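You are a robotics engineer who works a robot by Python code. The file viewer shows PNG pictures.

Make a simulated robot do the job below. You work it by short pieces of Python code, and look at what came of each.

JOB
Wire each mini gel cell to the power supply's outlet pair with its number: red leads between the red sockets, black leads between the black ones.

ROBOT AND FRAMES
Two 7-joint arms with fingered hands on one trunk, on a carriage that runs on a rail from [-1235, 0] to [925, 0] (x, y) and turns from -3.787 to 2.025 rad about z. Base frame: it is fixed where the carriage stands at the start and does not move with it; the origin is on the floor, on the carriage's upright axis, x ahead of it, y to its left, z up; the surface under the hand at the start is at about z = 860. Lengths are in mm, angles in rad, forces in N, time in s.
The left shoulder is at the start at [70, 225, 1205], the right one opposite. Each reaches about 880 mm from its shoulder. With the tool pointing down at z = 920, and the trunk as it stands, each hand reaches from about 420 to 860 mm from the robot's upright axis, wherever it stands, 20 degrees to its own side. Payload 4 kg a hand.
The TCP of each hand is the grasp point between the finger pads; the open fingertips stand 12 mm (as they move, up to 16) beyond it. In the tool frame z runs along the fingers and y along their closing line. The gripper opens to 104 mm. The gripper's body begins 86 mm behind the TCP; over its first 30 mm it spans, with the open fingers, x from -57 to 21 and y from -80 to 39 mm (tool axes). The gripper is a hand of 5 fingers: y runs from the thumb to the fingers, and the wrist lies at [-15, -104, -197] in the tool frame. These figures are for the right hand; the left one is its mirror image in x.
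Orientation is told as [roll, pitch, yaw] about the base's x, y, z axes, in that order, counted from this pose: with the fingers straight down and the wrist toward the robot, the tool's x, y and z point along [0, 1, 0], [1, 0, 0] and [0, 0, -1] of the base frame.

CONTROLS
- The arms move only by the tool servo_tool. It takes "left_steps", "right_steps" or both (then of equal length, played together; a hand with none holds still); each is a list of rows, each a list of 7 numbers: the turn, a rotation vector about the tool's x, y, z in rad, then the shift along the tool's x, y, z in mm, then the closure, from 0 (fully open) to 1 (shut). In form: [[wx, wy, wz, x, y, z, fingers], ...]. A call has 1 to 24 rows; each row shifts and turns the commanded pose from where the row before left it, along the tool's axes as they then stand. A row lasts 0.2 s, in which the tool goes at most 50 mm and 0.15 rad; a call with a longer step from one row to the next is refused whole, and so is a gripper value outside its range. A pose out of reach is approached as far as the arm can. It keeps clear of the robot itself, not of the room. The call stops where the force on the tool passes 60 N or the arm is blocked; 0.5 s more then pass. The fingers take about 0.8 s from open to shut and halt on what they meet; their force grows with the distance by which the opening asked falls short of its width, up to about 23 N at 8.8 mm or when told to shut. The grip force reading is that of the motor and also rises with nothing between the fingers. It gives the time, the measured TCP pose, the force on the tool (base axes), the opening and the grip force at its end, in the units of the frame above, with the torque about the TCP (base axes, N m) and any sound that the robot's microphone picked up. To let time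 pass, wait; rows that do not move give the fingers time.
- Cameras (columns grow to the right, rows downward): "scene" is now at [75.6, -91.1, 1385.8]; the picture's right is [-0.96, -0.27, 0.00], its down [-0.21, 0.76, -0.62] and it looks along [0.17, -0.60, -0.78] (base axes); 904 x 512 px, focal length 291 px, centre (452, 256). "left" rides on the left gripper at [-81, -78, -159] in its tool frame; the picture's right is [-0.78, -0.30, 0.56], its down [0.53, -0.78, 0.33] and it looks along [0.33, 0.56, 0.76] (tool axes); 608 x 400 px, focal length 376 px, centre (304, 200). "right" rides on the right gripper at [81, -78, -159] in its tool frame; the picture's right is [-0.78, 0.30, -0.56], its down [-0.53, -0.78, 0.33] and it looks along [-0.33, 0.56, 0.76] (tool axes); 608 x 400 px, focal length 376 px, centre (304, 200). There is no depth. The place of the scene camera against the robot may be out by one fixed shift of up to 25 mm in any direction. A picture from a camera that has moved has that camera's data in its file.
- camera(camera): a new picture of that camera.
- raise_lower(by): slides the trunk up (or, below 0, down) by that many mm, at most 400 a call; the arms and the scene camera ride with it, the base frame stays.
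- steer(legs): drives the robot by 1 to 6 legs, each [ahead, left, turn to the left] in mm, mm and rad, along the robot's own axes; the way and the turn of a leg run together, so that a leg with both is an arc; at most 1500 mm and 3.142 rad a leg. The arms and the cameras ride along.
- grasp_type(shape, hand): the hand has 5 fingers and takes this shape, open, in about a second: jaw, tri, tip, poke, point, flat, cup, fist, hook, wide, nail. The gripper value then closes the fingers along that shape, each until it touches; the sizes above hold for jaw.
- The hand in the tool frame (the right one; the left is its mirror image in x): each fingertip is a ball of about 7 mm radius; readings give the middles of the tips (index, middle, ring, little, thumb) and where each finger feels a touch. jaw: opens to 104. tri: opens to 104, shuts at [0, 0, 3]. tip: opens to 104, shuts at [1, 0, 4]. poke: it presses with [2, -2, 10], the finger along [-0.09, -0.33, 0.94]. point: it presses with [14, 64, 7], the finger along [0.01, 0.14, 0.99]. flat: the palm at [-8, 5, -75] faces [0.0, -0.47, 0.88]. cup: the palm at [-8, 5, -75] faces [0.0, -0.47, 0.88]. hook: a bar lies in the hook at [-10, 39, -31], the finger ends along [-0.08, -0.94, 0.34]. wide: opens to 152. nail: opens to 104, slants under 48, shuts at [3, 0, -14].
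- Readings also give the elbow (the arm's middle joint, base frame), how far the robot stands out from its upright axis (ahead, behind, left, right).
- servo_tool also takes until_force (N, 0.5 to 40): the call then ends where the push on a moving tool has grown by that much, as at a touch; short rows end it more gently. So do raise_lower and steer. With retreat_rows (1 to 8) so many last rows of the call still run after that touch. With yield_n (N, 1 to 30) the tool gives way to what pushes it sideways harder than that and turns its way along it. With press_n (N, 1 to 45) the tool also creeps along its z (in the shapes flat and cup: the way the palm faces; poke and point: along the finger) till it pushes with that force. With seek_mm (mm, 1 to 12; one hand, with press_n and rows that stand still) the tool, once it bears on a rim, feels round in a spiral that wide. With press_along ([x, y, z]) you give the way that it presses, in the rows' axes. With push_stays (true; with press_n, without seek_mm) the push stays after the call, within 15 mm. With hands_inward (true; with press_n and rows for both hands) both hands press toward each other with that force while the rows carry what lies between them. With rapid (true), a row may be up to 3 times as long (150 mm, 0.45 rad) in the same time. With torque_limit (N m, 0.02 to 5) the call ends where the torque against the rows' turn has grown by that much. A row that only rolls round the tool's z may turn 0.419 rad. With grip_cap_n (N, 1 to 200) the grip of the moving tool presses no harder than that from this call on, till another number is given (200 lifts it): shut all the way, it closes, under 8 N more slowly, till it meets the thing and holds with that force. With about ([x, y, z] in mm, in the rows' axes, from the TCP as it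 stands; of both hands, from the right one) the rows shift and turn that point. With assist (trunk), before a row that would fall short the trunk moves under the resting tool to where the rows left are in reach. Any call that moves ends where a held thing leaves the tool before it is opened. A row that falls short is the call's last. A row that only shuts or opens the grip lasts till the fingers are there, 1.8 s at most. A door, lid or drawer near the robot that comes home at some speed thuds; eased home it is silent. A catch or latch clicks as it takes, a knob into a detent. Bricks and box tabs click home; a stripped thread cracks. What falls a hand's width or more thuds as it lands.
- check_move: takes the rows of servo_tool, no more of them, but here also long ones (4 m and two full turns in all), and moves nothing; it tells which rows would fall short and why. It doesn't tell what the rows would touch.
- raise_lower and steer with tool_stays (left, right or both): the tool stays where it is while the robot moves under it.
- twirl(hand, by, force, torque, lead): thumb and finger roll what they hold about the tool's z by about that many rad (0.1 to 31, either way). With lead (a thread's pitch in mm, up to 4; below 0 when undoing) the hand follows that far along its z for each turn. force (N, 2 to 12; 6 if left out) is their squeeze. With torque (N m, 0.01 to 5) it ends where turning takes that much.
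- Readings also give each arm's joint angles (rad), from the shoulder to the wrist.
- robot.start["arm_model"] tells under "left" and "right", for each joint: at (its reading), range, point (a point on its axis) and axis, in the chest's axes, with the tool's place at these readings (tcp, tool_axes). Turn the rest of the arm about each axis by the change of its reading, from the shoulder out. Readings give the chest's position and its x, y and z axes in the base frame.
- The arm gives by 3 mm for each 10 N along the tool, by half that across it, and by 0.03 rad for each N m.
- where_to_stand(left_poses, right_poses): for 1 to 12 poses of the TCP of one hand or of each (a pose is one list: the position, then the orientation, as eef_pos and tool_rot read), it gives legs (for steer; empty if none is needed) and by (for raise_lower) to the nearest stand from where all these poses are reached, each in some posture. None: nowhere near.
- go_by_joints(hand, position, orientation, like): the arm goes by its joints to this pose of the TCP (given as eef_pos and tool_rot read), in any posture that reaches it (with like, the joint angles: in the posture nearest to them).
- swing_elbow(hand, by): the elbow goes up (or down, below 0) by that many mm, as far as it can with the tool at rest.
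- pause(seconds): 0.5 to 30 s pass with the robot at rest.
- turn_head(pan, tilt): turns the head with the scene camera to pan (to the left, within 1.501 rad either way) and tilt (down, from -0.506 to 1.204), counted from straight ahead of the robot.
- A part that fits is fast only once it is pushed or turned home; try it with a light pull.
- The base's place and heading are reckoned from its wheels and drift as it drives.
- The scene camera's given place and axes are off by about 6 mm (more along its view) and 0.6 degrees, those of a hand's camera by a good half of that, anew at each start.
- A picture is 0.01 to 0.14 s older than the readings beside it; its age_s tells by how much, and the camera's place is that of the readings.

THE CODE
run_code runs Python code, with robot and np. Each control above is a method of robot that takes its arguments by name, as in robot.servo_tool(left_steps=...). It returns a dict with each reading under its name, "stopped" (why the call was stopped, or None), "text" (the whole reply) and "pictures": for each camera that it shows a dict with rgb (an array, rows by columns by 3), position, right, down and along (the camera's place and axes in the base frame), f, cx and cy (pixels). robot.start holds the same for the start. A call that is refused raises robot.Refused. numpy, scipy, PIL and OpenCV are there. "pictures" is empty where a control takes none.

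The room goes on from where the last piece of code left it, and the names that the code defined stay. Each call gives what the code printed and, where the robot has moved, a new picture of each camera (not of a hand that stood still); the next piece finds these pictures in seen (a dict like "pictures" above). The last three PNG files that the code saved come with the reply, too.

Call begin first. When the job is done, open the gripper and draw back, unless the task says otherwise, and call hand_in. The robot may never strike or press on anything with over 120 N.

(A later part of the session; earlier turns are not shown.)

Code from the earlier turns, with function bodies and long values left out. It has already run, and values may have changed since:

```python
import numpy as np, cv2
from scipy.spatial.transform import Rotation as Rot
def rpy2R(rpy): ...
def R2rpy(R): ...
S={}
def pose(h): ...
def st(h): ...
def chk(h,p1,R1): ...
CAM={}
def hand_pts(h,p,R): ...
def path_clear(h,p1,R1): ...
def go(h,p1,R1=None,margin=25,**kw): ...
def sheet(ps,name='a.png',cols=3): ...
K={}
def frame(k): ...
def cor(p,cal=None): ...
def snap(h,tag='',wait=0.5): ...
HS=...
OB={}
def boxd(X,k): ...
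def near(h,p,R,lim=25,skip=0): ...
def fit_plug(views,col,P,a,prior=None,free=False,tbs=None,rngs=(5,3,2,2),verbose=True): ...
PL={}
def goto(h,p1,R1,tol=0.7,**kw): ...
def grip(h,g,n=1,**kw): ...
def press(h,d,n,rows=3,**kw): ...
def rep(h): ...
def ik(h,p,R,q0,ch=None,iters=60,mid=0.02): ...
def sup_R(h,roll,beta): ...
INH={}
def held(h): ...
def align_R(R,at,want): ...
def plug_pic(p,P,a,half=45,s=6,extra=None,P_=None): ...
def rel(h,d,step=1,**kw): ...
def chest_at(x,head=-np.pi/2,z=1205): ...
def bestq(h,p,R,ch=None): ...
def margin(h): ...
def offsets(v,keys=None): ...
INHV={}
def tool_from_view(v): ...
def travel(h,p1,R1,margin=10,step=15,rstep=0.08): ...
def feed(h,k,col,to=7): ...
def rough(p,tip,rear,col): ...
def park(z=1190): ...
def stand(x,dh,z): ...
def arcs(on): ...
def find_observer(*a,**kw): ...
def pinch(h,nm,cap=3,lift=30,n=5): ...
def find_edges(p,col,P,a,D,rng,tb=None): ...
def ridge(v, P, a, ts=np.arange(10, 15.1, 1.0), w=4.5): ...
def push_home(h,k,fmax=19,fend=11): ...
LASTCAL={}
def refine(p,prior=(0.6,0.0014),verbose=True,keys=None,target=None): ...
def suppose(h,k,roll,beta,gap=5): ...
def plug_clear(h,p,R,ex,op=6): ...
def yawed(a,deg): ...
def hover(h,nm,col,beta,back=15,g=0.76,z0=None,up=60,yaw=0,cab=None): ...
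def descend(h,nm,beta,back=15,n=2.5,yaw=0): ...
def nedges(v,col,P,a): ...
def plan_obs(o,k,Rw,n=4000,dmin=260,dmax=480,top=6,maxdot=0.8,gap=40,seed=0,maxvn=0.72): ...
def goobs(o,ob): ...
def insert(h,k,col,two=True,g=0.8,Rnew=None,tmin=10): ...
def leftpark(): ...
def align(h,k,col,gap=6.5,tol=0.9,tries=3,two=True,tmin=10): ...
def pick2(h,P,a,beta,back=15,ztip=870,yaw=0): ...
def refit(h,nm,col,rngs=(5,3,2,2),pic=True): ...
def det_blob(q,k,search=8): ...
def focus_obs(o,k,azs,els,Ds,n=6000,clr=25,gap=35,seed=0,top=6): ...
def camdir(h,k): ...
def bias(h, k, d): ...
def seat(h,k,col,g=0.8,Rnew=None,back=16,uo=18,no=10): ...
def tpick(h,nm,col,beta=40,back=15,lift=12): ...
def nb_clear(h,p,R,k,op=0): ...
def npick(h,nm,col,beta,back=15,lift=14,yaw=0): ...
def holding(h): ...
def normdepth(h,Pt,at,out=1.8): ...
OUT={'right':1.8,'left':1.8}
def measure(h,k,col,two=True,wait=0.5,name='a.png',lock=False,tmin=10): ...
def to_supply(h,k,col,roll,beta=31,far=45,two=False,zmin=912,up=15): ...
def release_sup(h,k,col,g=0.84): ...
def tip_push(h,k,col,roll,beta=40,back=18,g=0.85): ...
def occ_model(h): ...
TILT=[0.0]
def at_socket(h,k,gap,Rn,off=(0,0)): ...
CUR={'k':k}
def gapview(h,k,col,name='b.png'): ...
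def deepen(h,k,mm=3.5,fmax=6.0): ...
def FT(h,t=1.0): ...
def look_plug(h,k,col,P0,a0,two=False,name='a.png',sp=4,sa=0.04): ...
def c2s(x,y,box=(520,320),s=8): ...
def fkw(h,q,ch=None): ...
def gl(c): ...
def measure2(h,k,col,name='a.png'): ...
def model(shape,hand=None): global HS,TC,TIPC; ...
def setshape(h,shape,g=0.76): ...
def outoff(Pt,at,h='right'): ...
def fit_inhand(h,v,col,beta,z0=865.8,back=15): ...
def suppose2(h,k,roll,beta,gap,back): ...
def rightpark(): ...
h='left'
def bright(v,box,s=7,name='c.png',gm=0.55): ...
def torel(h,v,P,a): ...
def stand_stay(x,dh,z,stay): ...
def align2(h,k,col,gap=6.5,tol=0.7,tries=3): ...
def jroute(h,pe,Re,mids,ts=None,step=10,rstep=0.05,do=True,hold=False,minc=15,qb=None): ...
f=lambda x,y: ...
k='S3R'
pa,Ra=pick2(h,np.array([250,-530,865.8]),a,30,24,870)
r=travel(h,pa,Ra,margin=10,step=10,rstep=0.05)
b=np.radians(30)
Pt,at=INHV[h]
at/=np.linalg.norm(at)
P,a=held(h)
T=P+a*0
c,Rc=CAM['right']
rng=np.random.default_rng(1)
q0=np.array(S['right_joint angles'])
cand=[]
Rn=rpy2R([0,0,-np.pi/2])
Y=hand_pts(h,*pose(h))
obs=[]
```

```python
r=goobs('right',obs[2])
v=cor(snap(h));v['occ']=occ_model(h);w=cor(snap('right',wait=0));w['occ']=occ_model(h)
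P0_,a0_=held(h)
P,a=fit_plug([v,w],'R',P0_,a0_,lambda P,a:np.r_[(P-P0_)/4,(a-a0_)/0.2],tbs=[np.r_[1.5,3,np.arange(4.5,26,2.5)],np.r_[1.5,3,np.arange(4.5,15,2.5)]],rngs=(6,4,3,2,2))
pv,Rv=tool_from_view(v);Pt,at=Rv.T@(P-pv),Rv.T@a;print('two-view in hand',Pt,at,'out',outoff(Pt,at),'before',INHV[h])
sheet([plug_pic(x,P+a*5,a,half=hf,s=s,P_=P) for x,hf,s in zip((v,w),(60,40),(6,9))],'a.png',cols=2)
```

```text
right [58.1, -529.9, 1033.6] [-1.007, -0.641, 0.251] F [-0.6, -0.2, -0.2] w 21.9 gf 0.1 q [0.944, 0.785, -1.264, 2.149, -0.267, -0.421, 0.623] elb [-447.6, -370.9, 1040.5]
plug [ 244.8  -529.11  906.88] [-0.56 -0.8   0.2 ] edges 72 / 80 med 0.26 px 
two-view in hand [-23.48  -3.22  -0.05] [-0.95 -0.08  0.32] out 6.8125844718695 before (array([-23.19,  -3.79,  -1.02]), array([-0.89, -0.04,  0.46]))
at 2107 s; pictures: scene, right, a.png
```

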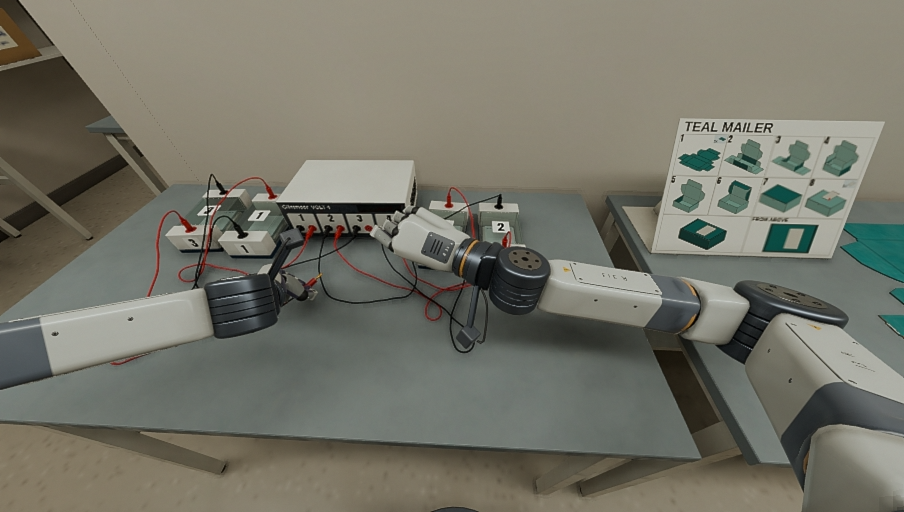

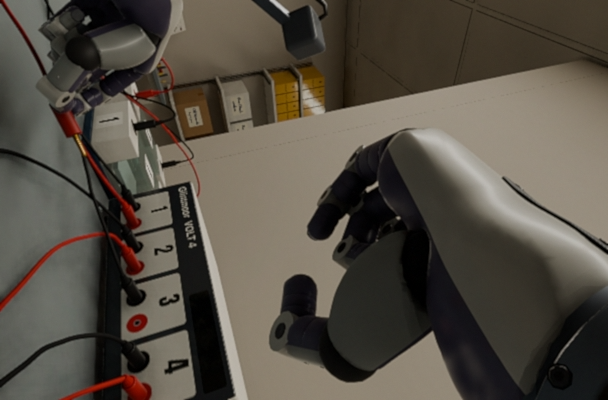

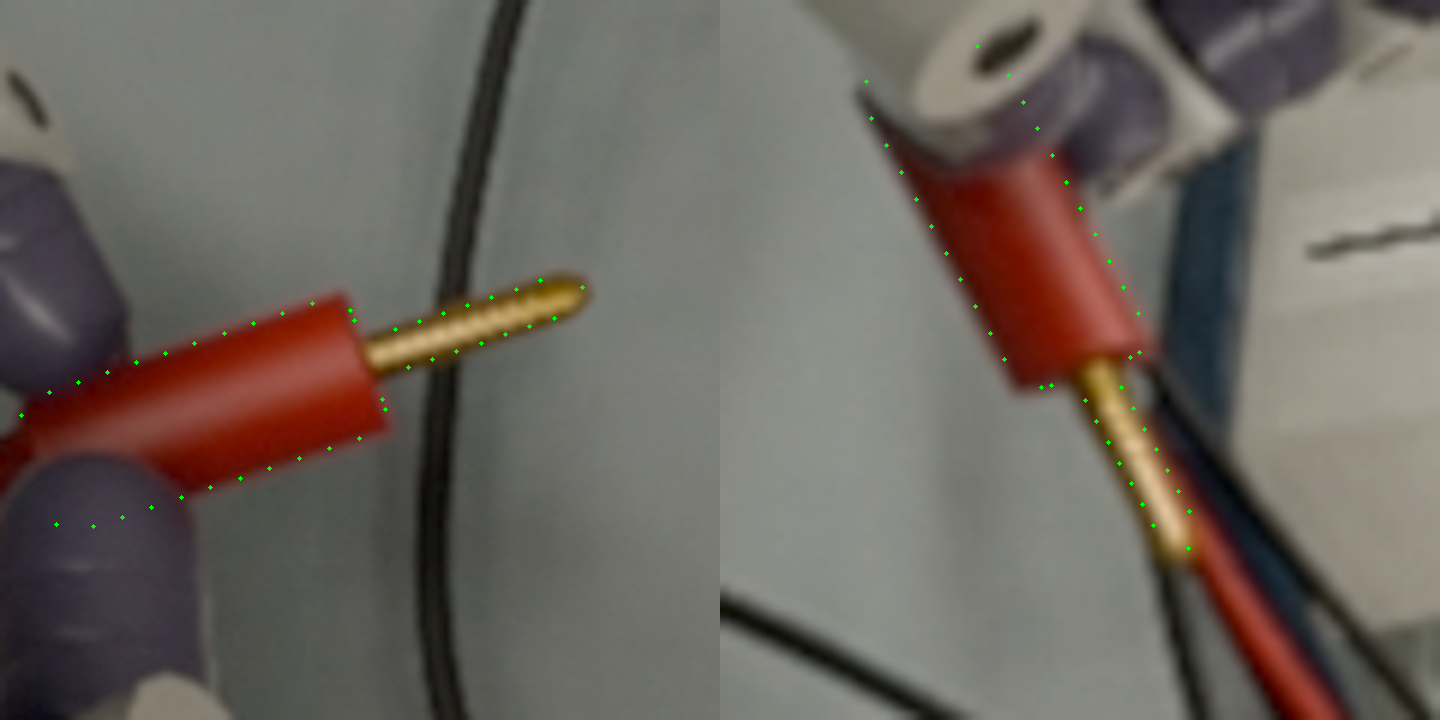

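```python
p,R=pose(h);INH[h]=(R.T@(P-p),R.T@a);INHV[h]=(Pt,at)
for PP,aa in (((310,-490),(-.7,-.7)),((310,-500),(-.8,-.6)),((330,-500),(-.6,-.8))):
    x=pick2(h,np.r_[PP,865.8],np.r_[aa,0.],30,22,870);print(PP,aa,bestq(h,*x)[:2])
pa,Ra=pick2(h,np.array([315,-490,865.8]),np.array([-.75,-.66,0]),30,24,870)
r=go(h,pa+[0,0,25],Ra,margin=3,step=8,rstep=0.04);rep(h)
if r is not None and holding(h):
    rel(h,[0,0,-18],step=3);press(h,[0,0,-1],1.5,rows=7);rep(h)
    Pp,ap=held(h);grip(h,0.8);rel(h,[0,0,22],step=6)
    PL['r_far']=(np.r_[Pp[:2],865.8],np.r_[ap[:2],0]/np.linalg.norm(ap[:2]))
    v=refit(h,'r_far','R',rngs=(8,5,3,2,2));print(margin(h))
```

```text
(310, -490) (-0.7, -0.7) (np.float64(0.1305610550699723), array([ 1.14,  1.2 , -1.61,  2.02, -2.73,  0.84, -1.09]))
(310, -500) (-0.8, -0.6) (np.float64(0.25712441524609453), array([ 1.14,  1.2 , -1.58,  1.94, -2.61,  0.68, -1.31]))
(330, -500) (-0.6, -0.8) (np.float64(0.11073815482378757), array([ 1.18,  1.17, -1.64,  2.  , -2.75,  0.94, -0.96]))
left p [330.0, -479.9, 883.4] F [-0.2, -0.4, -0.3] w 4.3 gf 4.2 tips [-4.4, 8.2, -12.1] [-2.6, -12.6, -14.2] touch [[-1.4, 3.2, -9.6], None, None, None, [-2.4, -7.4, -11.0]]
left p [329.4, -478.3, 860.0] F [-1.0, -0.7, -0.2] w 4.3 gf 3.8 tips [-4.4, 8.2, -12.1] [-2.6, -12.6, -14.2] touch [[-1.9, 2.9, -9.4], None, None, None, [-1.7, -6.3, -11.4]]
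(no landmarks in left view)
plug [ 308.24 -485.74  865.8 ] [-0.84 -0.55 -0.01] edges 34 / 43 med 0.25 px 
(np.float64(0.23), 5, np.float64(0.744))
at 2116 s; pictures: scene, left, h.png
```

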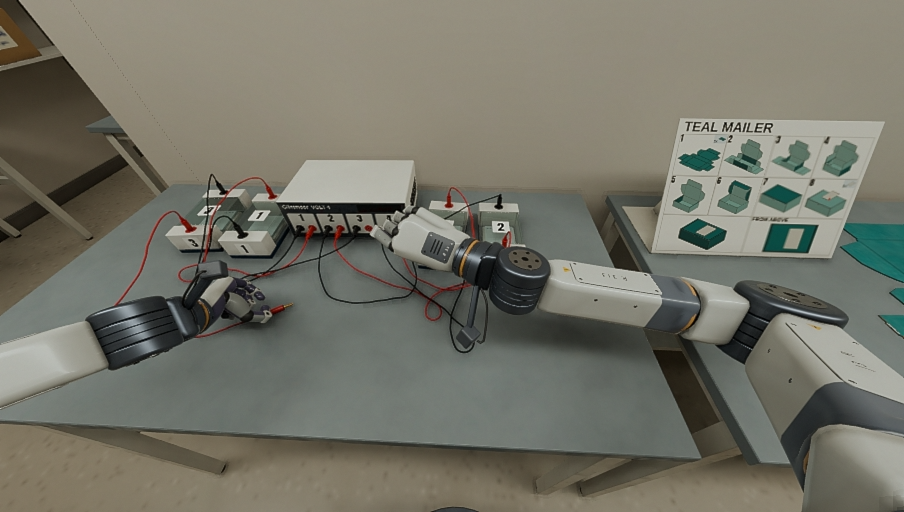

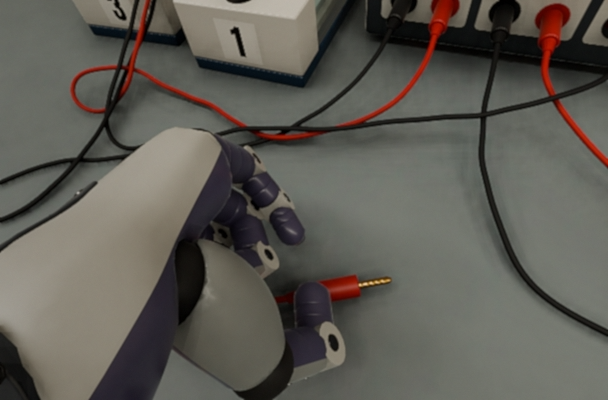

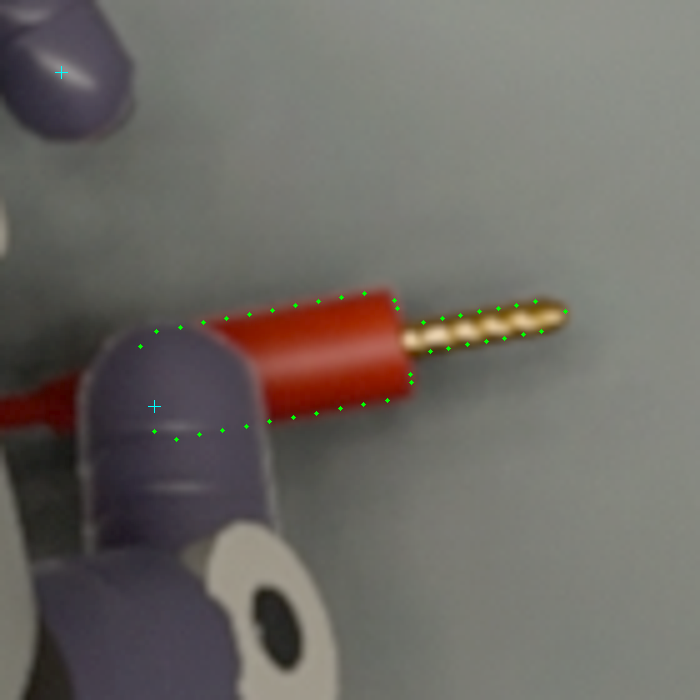

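```python
pa,Ra=pick2(h,*PL['r_far'],31,22,870);goto(h,pa+[0,0,22],Ra,margin=2,step=6,rstep=0.08)
v=refit(h,'r_far','R');PL['r_far']=torel(h,v,*PL['r_far'])
ok=npick(h,'r_far','R',31,back=22);print(ok)
def twoview(h,col,name='a.png'):
    o='right' if h=='left' else 'left'
    v=cor(snap(h));v['occ']=occ_model(h);w=cor(snap(o,wait=0));w['occ']=occ_model(h)
    P0_,a0_=held(h)
    P,a=fit_plug([v,w],col,P0_,a0_,lambda P,a:np.r_[(P-P0_)/4,(a-a0_)/0.2],tbs=[np.r_[1.5,3,np.arange(4.5,26,2.5)],np.r_[1.5,3,np.arange(4.5,13,2.5)]],rngs=(6,4,3,2,2))
    pv,Rv=tool_from_view(v);Pt,at=Rv.T@(P-pv),Rv.T@a;print('two-view in hand',Pt,at,'out',outoff(Pt,at),'before',INHV[h])
    sheet([plug_pic(x,P+a*5,a,half=hf,s=s,P_=P) for x,hf,s in zip((v,w),(60,40),(6,9))],name,cols=2)
    return P,a,Pt,at
if ok:
    INH[h]=INHV[h]
    rel(h,[0,0,20],step=6);rep(h)
    pa,Ra=pick2(h,np.array([250,-545,865.8]),np.array([-0.35,-0.93,0]),31,22,870);pa[2]=900
    r=go(h,pa,Ra,margin=10,step=8,rstep=0.04);rep(h);print(margin(h))
    P,a,Pt,at=twoview(h,'R')
```

```text
(no landmarks in left view)
plug [ 308.19 -486.27  865.79] [-0.84 -0.54 -0.01] edges 36 / 43 med 0.2 px 
view-vs-reading [-0.7 -0.3 -0.4]
left p [323.2, -475.9, 854.3] F [-0.3, -0.5, 3.1] w 21.0 gf 0.1 tips [-1.8, 18.7, -13.7] [-3.0, -18.2, -15.1] touch [[3.1, 20.7, -7.8], None, None, None, [1.7, -21.3, -7.3]]
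want [ 323.04 -477.11  856.63]
tips z [867.0, 868.7]
left p [322.5, -475.2, 852.9] F [-0.6, -0.2, 3.6] w 7.3 gf 4.2 tips [-3.3, 8.4, -14.7] [-2.6, -13.1, -16.3] touch [[-1.2, 8.1, -11.1], None, None, None, [-1.6, -8.0, -14.2]]
(no landmarks in left view)
edges 33
in hand [-21.92  -2.12  -0.45] [-0.89 -0.11  0.44] out 3.9 back 23.1
left p [321.0, -474.7, 866.6] F [0.3, 0.5, -1.2] w 5.4 gf 4.1 tips [-3.3, 8.9, -12.6] [-2.7, -13.3, -14.9] touch [[-3.1, 3.7, -12.9], None, None, None, [-2.4, -7.9, -13.1]]
True
left p [321.6, -474.2, 885.6] F [-0.1, -0.2, -0.6] w 5.4 gf 4.3 tips [-3.3, 8.9, -12.6] [-2.7, -13.3, -14.9] touch [[-2.2, 3.6, -12.9], None, None, None, [-2.5, -8.3, -12.5]]
left p [257.9, -530.3, 900.9] F [1.3, 0.9, -0.3] w 5.4 gf 3.6 tips [-3.3, 8.9, -12.6] [-2.7, -13.3, -14.9] touch [[-3.7, 3.2, -13.2], None, None, None, [-1.5, -7.8, -12.5]]
(np.float64(0.22), 5, np.float64(1.442))
plug [ 247.42 -545.4   914.15] [-0.45 -0.89  0.13] edges 64 / 78 med 0.3 px 
two-view in hand [-22.44  -3.7   -2.48] [-0.91 -0.11  0.4 ] out 2.742651352051864 before (array([-21.92,  -2.12,  -0.45]), array([-0.89, -0.11,  0.44]))
at 2135 s; pictures: scene, left, h.png, p.png, a.png
```

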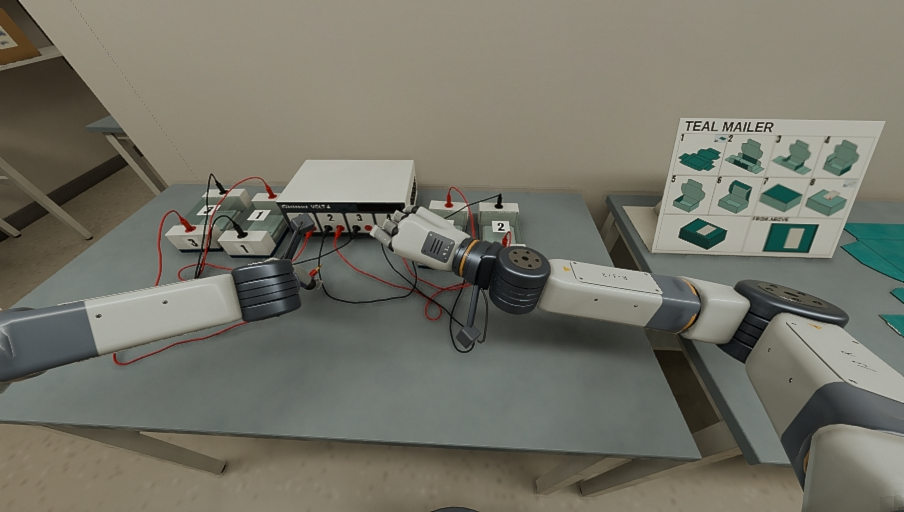

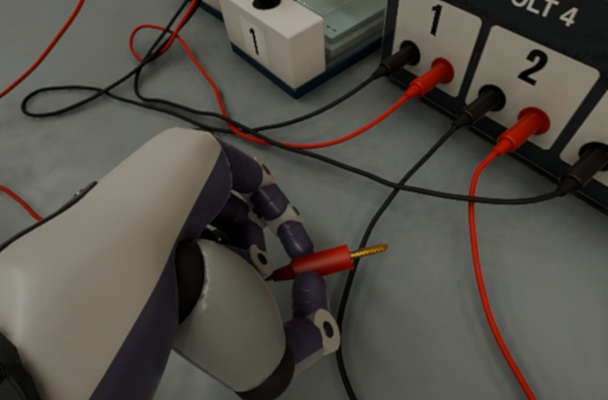

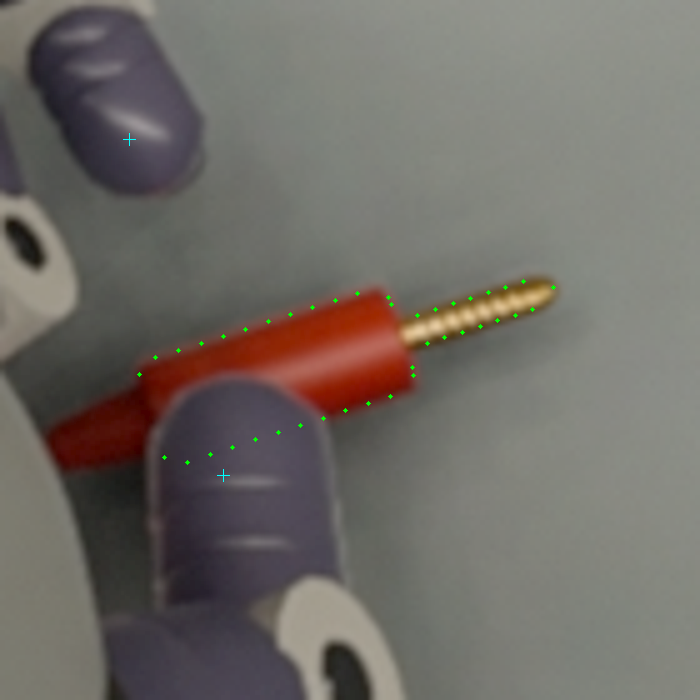

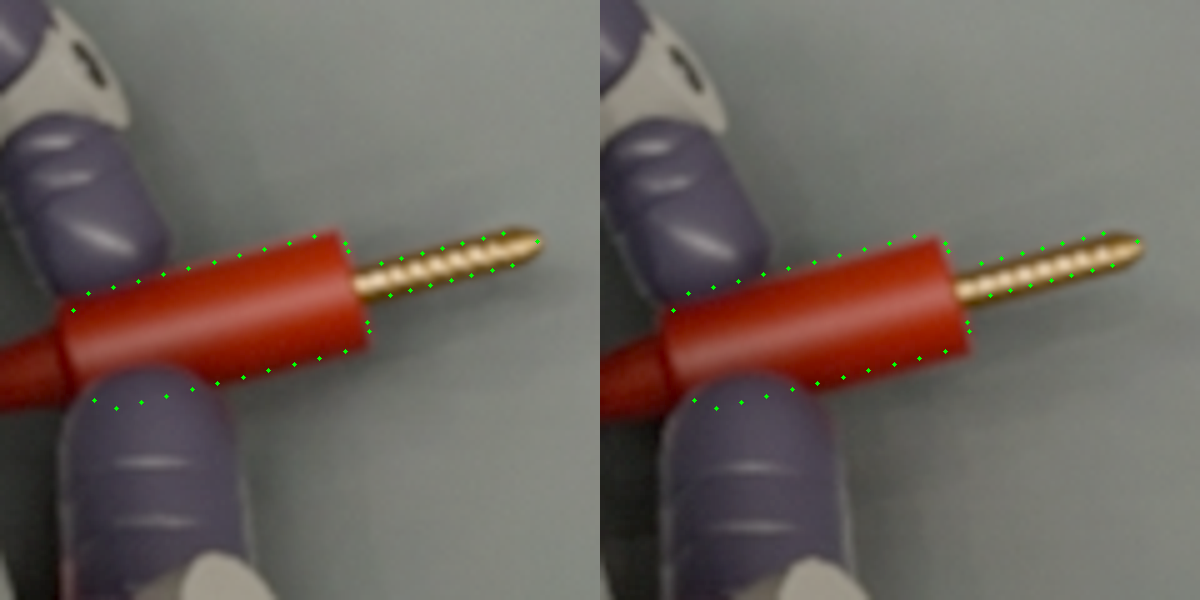

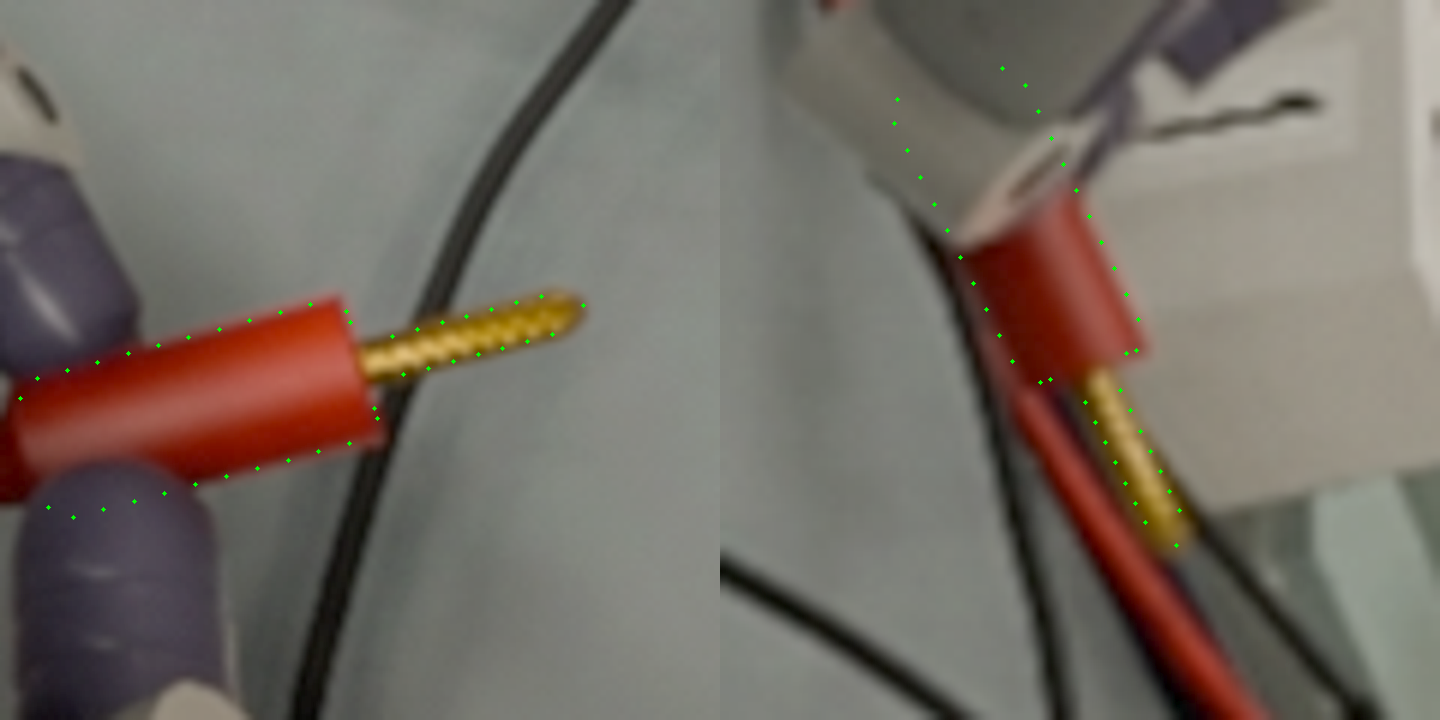

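```python
INHV[h]=(Pt,at);INH[h]=(Pt,at);OUT[h]=2.7
rel('right',[-70,30,70],step=25);r=rightpark()
for roll in (-10,-13,-16):
  for tl in (0,3):
    TILT[0]=tl;out=[]
    for g in (-3,-6,-9):
        x=at_socket(h,k,g,sup_R(h,roll,30));out.append(nb_clear(h,*x,k,0))
    print(roll,tl,out,{kk:vv for kk,vv in near(h,*x,lim=28,skip=2).items() if not kk.startswith('plugS')},round(bestq(h,*x)[0],2))
TILT[0]=0
```

```text
path score 0.1 via [(array([-165.87, -604.21, 1120.79]), array([-0.07, -0.34, -0.86]))]
right [-286.5, -533.1, 1130.9] [-0.004, 0.302, -1.345] F [0.4, 0.1, 0.0] w 21.9 gf 0.1 q [1.773, 1.203, -1.307, 1.918, 1.566, -1.712, 0.702] elb [-546.4, -320.5, 1221.3]
-10 0 [{'S4B': (-2.9, 7), 'S3B': (5.4, 2)}, {'S4B': (-3.3, 7), 'S3B': (5.0, 2)}, {'S4B': (-3.8, 7), 'S3B': (4.2, 2)}] {'supply': (23, 7), 'plugC4B': (24, 28)} 0.34
-10 3 [{'S4B': (-2.7, 7), 'S3B': (7.2, 2)}, {'S4B': (-3.2, 7), 'S3B': (6.8, 2)}, {'S4B': (-3.7, 7), 'S3B': (5.3, 2)}] {'supply': (23, 7), 'plugC4B': (27, 28)} 0.33
-13 0 [{'S4B': (-2.7, 7), 'S3B': (6.6, 2)}, {'S4B': (-3.1, 7), 'S3B': (6.2, 2)}, {'S4B': (-3.6, 7), 'S3B': (5.1, 2)}] {'supply': (23, 7), 'plugC4B': (15, 28)} 0.32
-13 3 [{'S4B': (-2.9, 7), 'S3B': (8.4, 2)}, {'S4B': (-3.3, 7), 'S3B': (8.0, 2)}, {'S4B': (-3.7, 7), 'S3B': (6.4, 2)}] {'supply': (23, 7), 'plugC4B': (18, 28)} 0.32
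-16 0 [{'S4B': (-2.0, 7), 'S3B': (7.8, 2)}, {'S4B': (-2.5, 7), 'S3B': (7.4, 2)}, {'S4B': (-3.3, 7), 'S3B': (6.2, 2)}] {'supply': (23, 7), 'table': (27, 7), 'plugC4B': (6, 28)} 0.31
-16 3 [{'S4B': (-2.6, 7), 'S3B': (9.6, 2)}, {'S4B': (-3.0, 7), 'S3B': (8.9, 25)}, {'S4B': (-3.5, 7), 'S3B': (7.5, 2)}] {'supply': (23, 7), 'plugC4B': (9, 28)} 0.3
at 2141 s; pictures: scene, right
```

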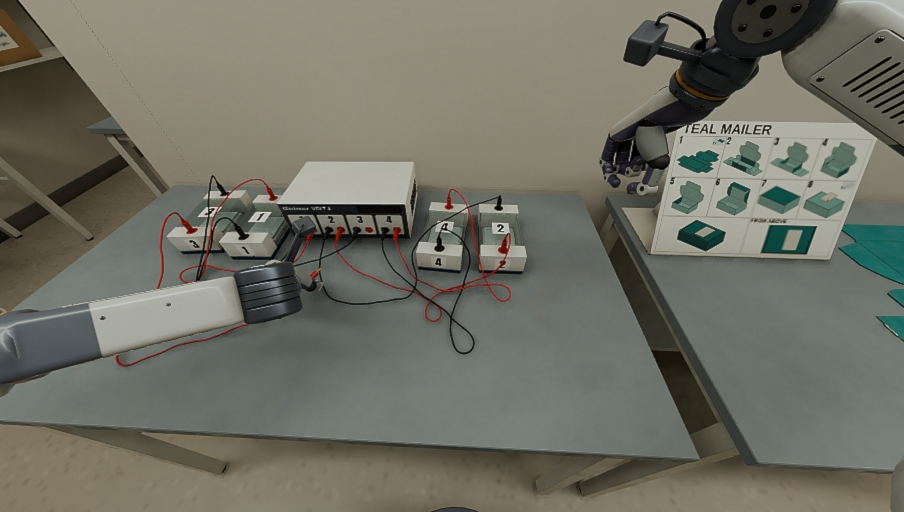

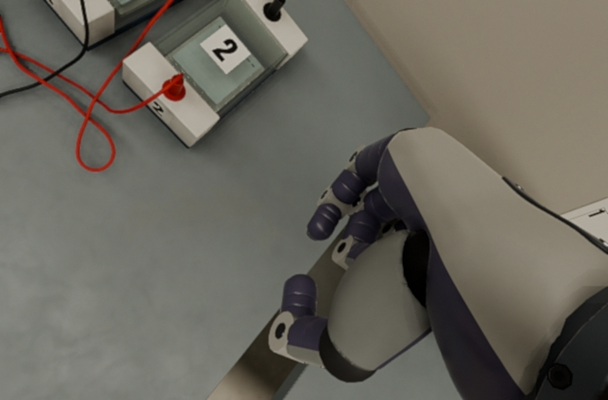

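```python
def at_sock3(h,k,gap,roll,yaw=0,tilt=0):
    e1,e2,n=frame(k);Pt,at=INH[h];want=yawed(-n,yaw)*np.cos(np.radians(tilt))-np.array([0,0,1.])*np.sin(np.radians(tilt))
    R=align_R(sup_R(h,roll,24),at,want);return K[k]+n*gap-R@(Pt+18*at),R
for roll in (-18,-12,-6,0,6,10,14):
    print(roll,[(yw,tl,[(kk[1:],vv[0]) for kk,vv in nb_clear(h,*at_sock3(h,k,-7,roll,yw,tl),k,0).items()]) for yw,tl in ((0,0),(-3,0),(3,0),(0,3),(-3,3))])
```

```text
-18 [(0, 0, [('4B', -2.4), ('3B', 7.8)]), (-3, 0, [('4B', -1.1), ('3B', 6.0)]), (3, 0, [('4B', -4.1), ('3B', 9.6)]), (0, 3, [('4B', -2.8), ('3B', 8.8)]), (-3, 3, [('4B', -0.5), ('3B', 6.9)])]
-12 [(0, 0, [('4B', -3.4), ('3B', 5.5)]), (-3, 0, [('4B', -1.0), ('3B', 4.0)]), (3, 0, [('4B', -5.7), ('3B', 7.2)]), (0, 3, [('4B', -3.4), ('3B', 7.0)]), (-3, 3, [('4B', -1.0), ('3B', 5.3)])]
-6 [(0, 0, [('4B', -3.1), ('3B', 3.2)]), (-3, 0, [('4B', -0.8), ('3B', 1.7)]), (3, 0, [('4B', -5.3), ('3B', 5.0)]), (0, 3, [('4B', -2.4), ('3B', 4.9)]), (-3, 3, [('4B', -0.2), ('3B', 3.4)])]
0 [(0, 0, [('4B', -1.4), ('3B', 0.9)]), (-3, 0, [('4B', 0.6), ('3B', -0.7)]), (3, 0, [('4B', -3.3), ('3B', 2.8)]), (0, 3, [('4B', -0.5), ('3B', 2.6)]), (-3, 3, [('4B', 1.6), ('3B', 1.2)])]
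6 [(0, 0, [('4B', 0.8), ('3B', -1.1)]), (-3, 0, [('4B', 3.0), ('3B', -2.9)]), (3, 0, [('4B', -1.4), ('3B', 0.9)]), (0, 3, [('4B', 1.6), ('3B', 0.4)]), (-3, 3, [('4B', 3.7), ('3B', -1.1)])]
10 [(0, 0, [('4B', 2.3), ('3B', -2.3)]), (-3, 0, [('4B', 4.5), ('3B', -4.3)]), (3, 0, [('4B', 0.3), ('3B', -0.7)]), (0, 3, [('4B', 3.3), ('3B', -0.9)]), (-3, 3, [('4B', 5.3), ('3B', -2.6)])]
14 [(0, 0, [('4B', 4.1), ('3B', -3.6)]), (-3, 0, [('4B', 6.1), ('3B', -5.4)]), (3, 0, [('4B', 2.2), ('3B', -2.6)]), (0, 3, [('4B', 5.2), ('3B', -2.1)]), (-3, 3, [('4B', 7.0), ('3B', -4.0)])]
at 2141 s; pictures: none, as the robot has not moved
```

```python
p1,R1=at_sock3(h,k,48,-8,-3,2);p1=p1+[0,0,18]
rel(h,[0,0,12],step=6)
r=travel(h,p1,R1,margin=8,step=9,rstep=0.04);rep(h);print(margin(h))
if r is not None and holding(h):
    v1=snap(h);print(offsets(cor(v1)))
    measure(h,k,'R',two=False,name='b.png')
```

```text
path score 0.34 via []
left p [180.1, -616.2, 907.8] F [0.5, -0.6, 0.4] w 6.1 gf 4.2 tips [-3.7, 8.0, -14.4] [-2.7, -13.7, -14.5] touch [[-3.3, 4.9, -12.8], None, None, None, [-2.2, -7.8, -12.0]]
(np.float64(0.2), 6, np.float64(1.805))
{'S3R': [-0.1, 0.3]}
plug [ 175.83 -637.83  918.89] [ 0.01 -1.   -0.03] edges 35 / 45 med 0.27 px 
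in hand [-22.37  -3.29  -2.52] [-0.91 -0.08  0.4 ] | tip off [ 0.38 18.24] gap 47.1 tilt deg [-2.05 -1.54]
at 2146 s; pictures: scene, left, b.png
```

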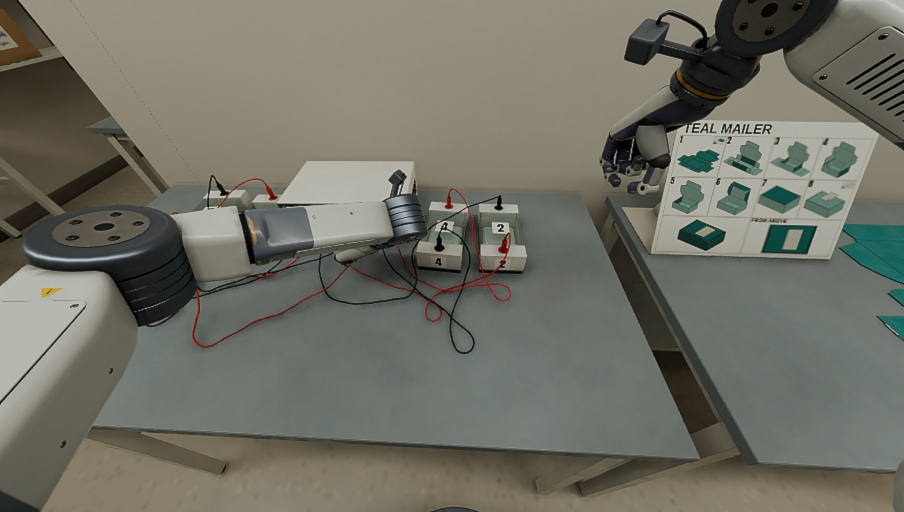

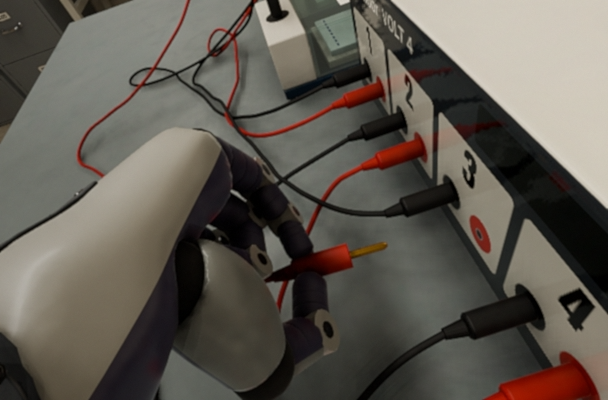

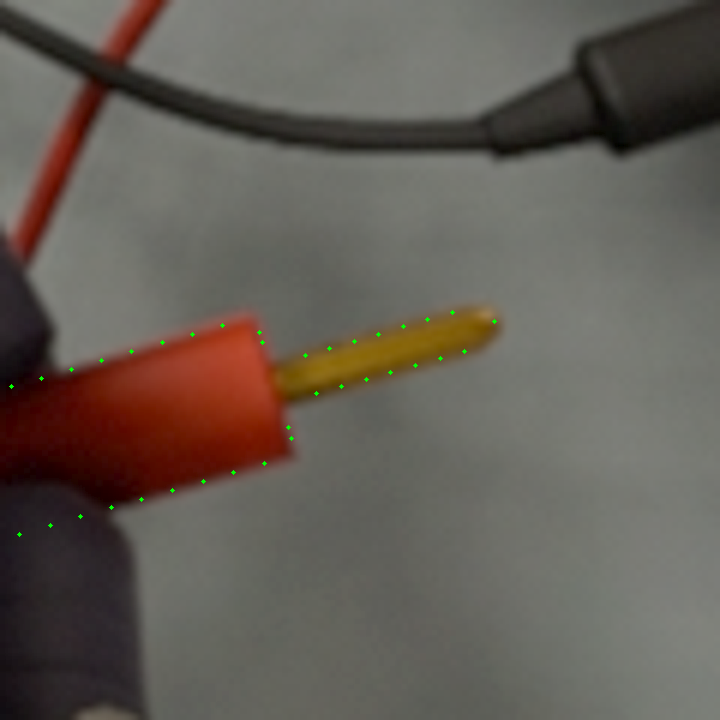

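```python
p1,R1=at_sock3(h,k,13,-8,-3,2);print(nb_clear(h,p1,R1,k,0),path_clear(h,p1,R1))
r=go(h,p1+[0,0,6],R1,margin=-2,step=5);r=rel(h,p1-pose(h)[0],step=2,until_force=2.5);rep(h)
measure(h,k,'R',two=False,lock=True,name='b.png');print(margin(h))
ok=align(h,k,'R',two=False,gap=7);print(ok);rep(h)
```

```text
{'S4B': (13.0, 7), 'S3B': (13.7, 2)} (12, 'plugS4B', 7, np.float64(1.0))
left p [182.4, -651.2, 891.4] F [-0.2, 1.1, -0.4] w 5.2 gf 4.0 tips [-4.4, 9.0, -12.5] [-3.3, -12.6, -15.5] touch [[-2.8, 3.7, -13.4], None, None, None, [-2.6, -8.5, -11.7]]
plug [ 176.73 -672.    901.23] [-0.03 -1.   -0.04] edges 35 / 45 med 0.25 px 
in hand [-22.62  -3.75  -2.44] [-0.91 -0.1   0.4 ] | tip off [-0.81  0.45] gap 12.9 tilt deg [-4.07 -2.28]
(np.float64(0.31), 6, np.float64(1.7))
plug [ 177.5  -677.57  900.68] [-0.03 -1.   -0.04] edges 36 / 45 med 0.19 px 
in hand [-22.64  -3.72  -2.45] [-0.91 -0.1   0.4 ] | tip off [-0.37  0.1 ] gap 7.3 tilt deg [-4.04 -2.22]
True
left p [182.6, -655.9, 889.6] F [0.5, -0.1, -0.1] w 5.2 gf 3.8 tips [-4.4, 9.0, -12.5] [-3.3, -12.6, -15.5] touch [[-2.3, 3.9, -13.4], None, None, None, [-2.7, -8.2, -12.0]]
at 2152 s; pictures: scene, left, b.png, a.png
```

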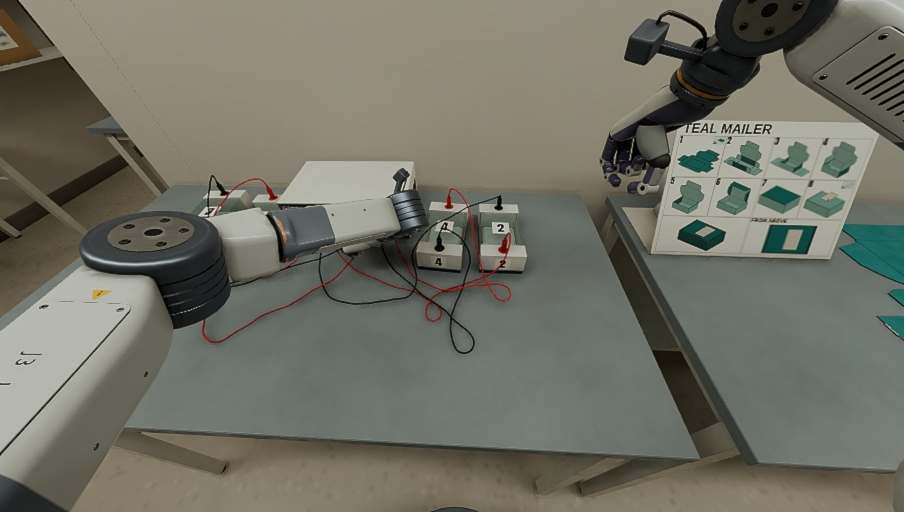

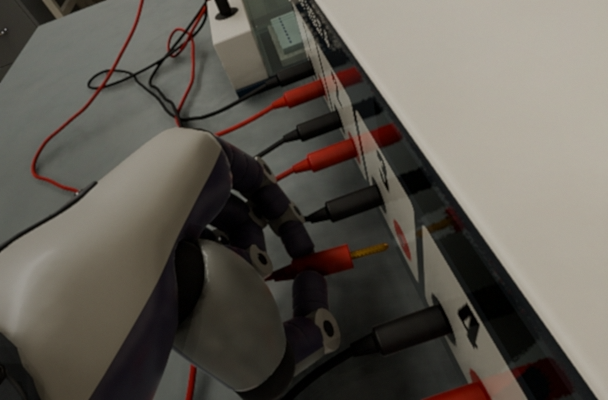

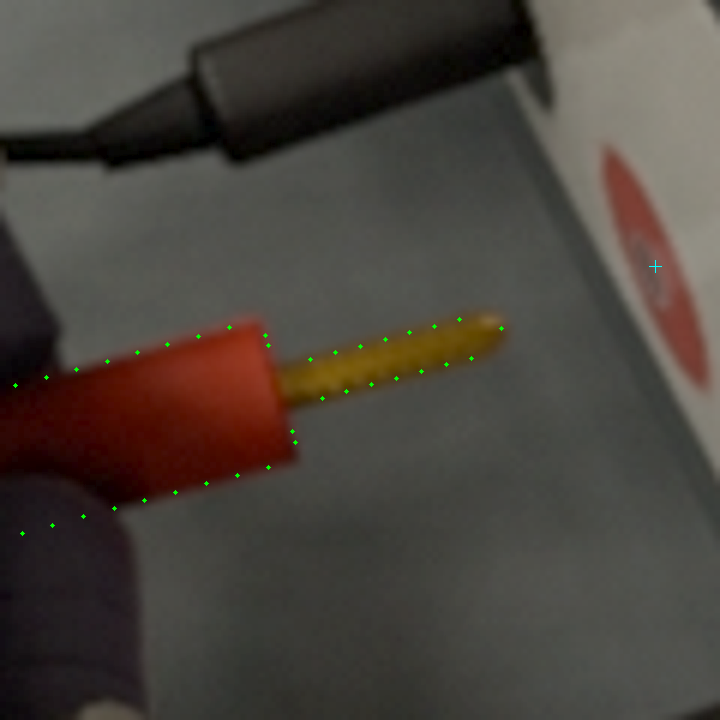

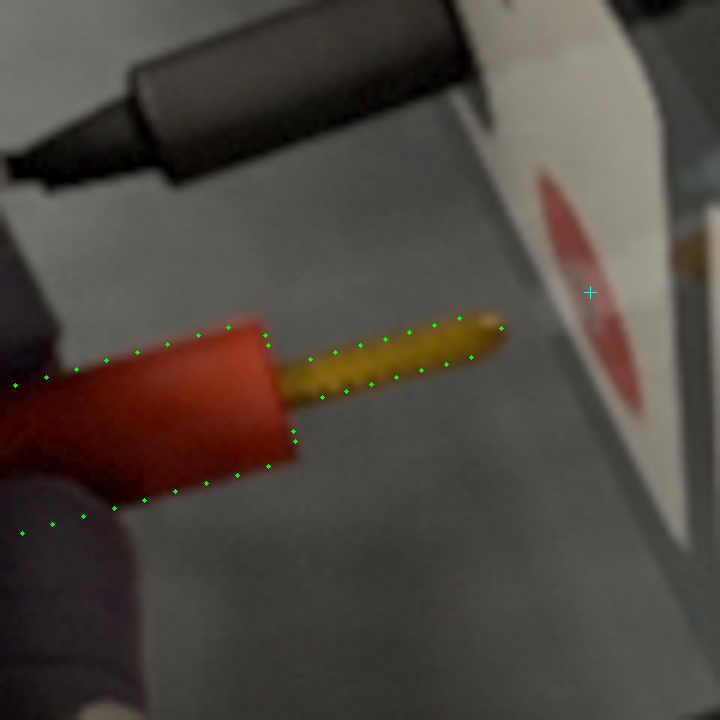

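```python
gap=feed(h,k,'R');rep(h);print(gap,nb_clear(h,*pose(h),k,0))
```

```text
STOP stopped in row 11 (left hand): the force on the tool changed by as much as was asked; the commanded pose now lies on the row's line, as far along as the tool got
  by pose: tip off [ 0.99 -0.81] depth 5.9 Fn 0.7
(no landmarks in left view, last correction kept)
shoulder gap 12.8 tilt deg [-3.   -1.68] score 37
STOP stopped in row 6 (left hand): the force on the tool changed by as much as was asked; the commanded pose now lies on the row's line, as far along as the tool got
left p [182.9, -671.0, 889.4] F [-1.0, 2.8, -0.3] w 5.3 gf 8.6 tips [-4.3, 8.3, -14.2] [-1.8, -13.4, -14.2] touch [[-2.6, 4.0, -11.9], None, None, None, [-3.3, -7.9, -11.5]]
  by pose: tip off [-1.42  0.68] depth 6.7 Fn 2.8
left p [182.9, -671.0, 889.4] F [-1.0, 2.8, -0.3] w 5.3 gf 8.6 tips [-4.3, 8.3, -14.2] [-1.8, -13.4, -14.2] touch [[-2.6, 4.0, -11.9], None, None, None, [-3.3, -7.9, -11.5]]
12.847640404865468 {'S4B': (0.4, 7), 'S3B': (2.9, 2)}
at 2158 s; pictures: scene, left, b.png
```

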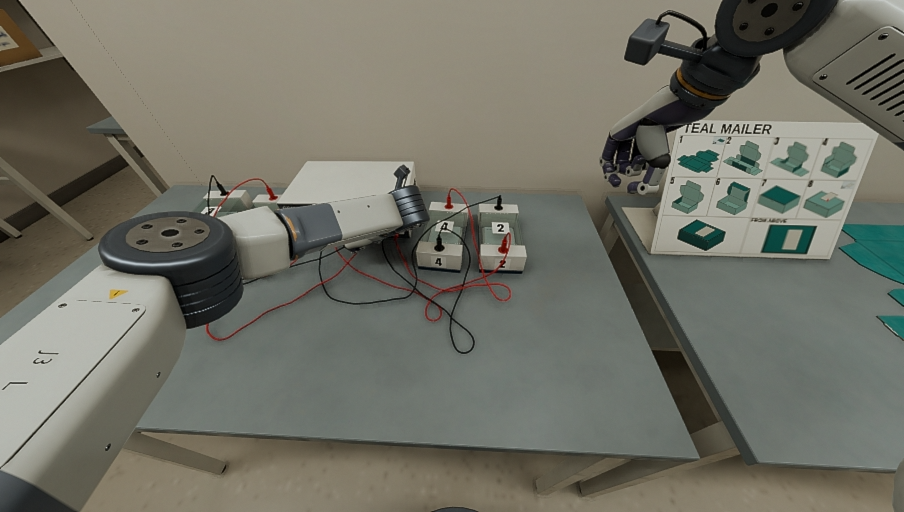

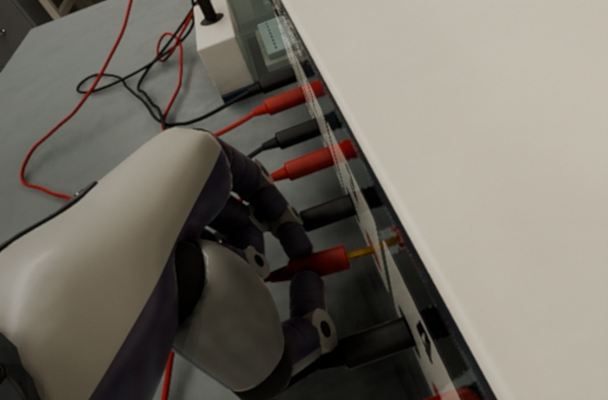

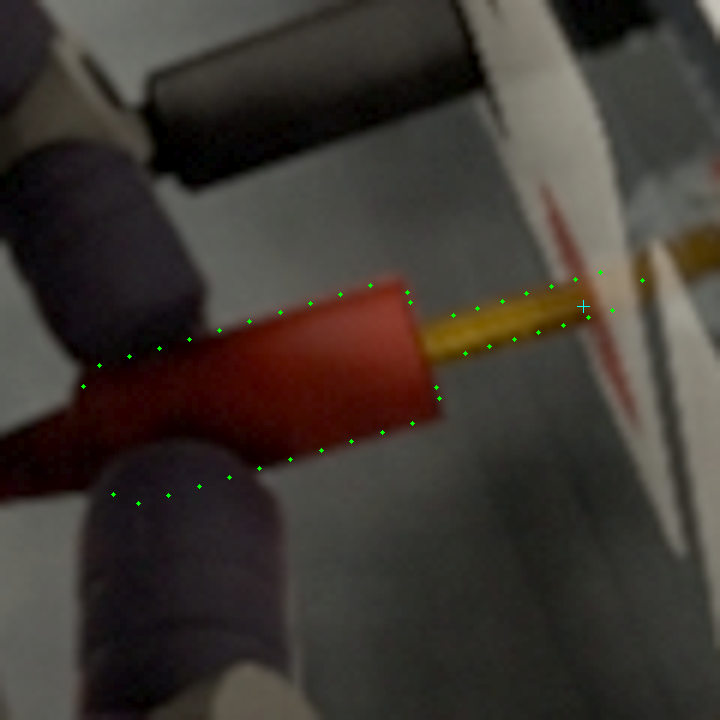

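```python
deepen(h,k,mm=3.5,fmax=6);g_=gapview(h,k,'R');rep(h);print(nb_clear(h,*pose(h),k,0))
```

```text
pushed 1.2 F 4.8 lat [-0.8  -0.25] adv 0.5 [[-3.2, 3.9, -11.9], None, None, None, [-3.7, -8.1, -12.4]]
  pushed 2.4 F 6.8 lat [-0.37  0.49] adv 0.8 [[-3.7, 4.0, -11.8], None, None, None, [-2.0, -7.6, -12.7]]
(no landmarks in left view, last correction kept)
shoulder gap 9.8 tilt deg [-3.3  -2.03] score 37
left p [183.1, -672.0, 889.8] F [-0.4, 5.2, 0.2] w 5.4 gf 9.1 tips [-4.3, 8.3, -14.2] [-1.8, -13.4, -14.2] touch [[-3.4, 3.8, -11.3], None, None, None, [-2.4, -7.9, -11.1]]
{'S4B': (0.5, 7), 'S3B': (2.8, 2)}
at 2161 s; pictures: scene, b.png
```

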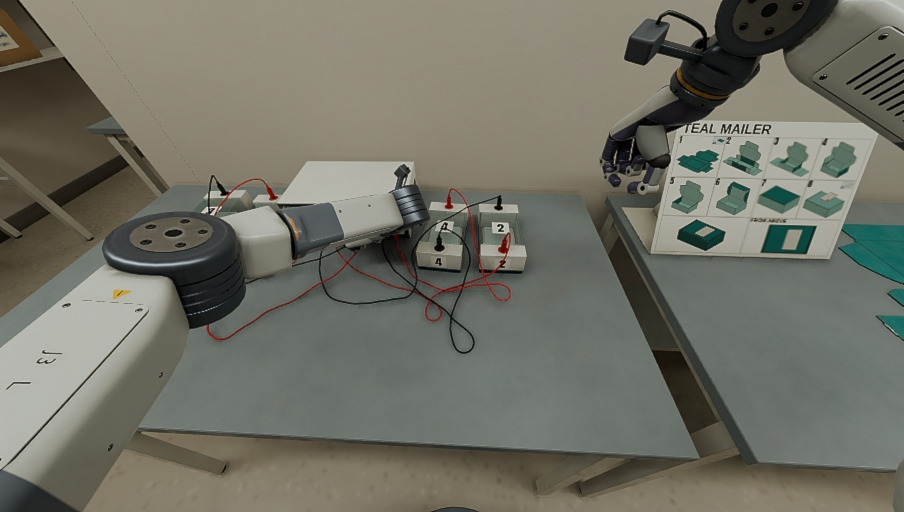

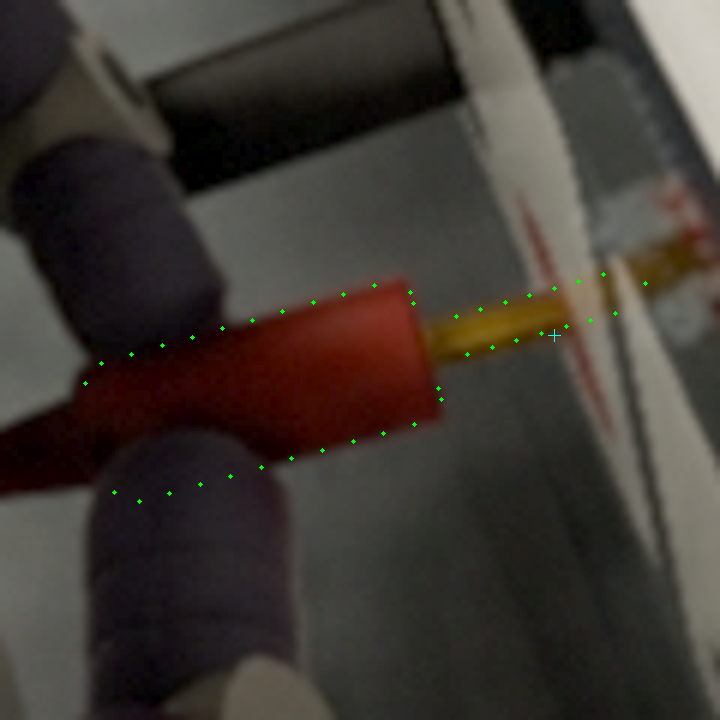

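```python
gap=release_sup(h,k,'R',g=0.86);print(gap);st(h)
```

```text
left p [184.9, -672.2, 889.3] F [0.8, 1.5, 0.3] w 15.2 gf 0.1 tips [-3.3, 15.1, -14.4] [-1.9, -15.0, -15.3] touch [None, None, None, None, [-7.0, -40.9, -17.4]]
left p [181.0, -669.5, 901.1] F [-0.1, -1.4, -0.4] w 15.1 gf 0.1 tips [-3.3, 13.9, -13.5] [-3.0, -15.6, -15.0] touch None
(no landmarks in left view, last correction kept)
shoulder gap 10.3 tilt deg [-2.05  0.78] score 51
10.272563303957442
left [179.7, -661.7, 922.6] [-0.394, -0.145, 0.07] F [-0.6, -0.7, 0.6] w 15.1 gf 0.0 q [1.518, 0.08, -1.845, 1.089, -2.262, 1.716, -0.56] elb [249.4, -348.7, 1165.5]
at 2167 s; pictures: scene, left, b.png
```

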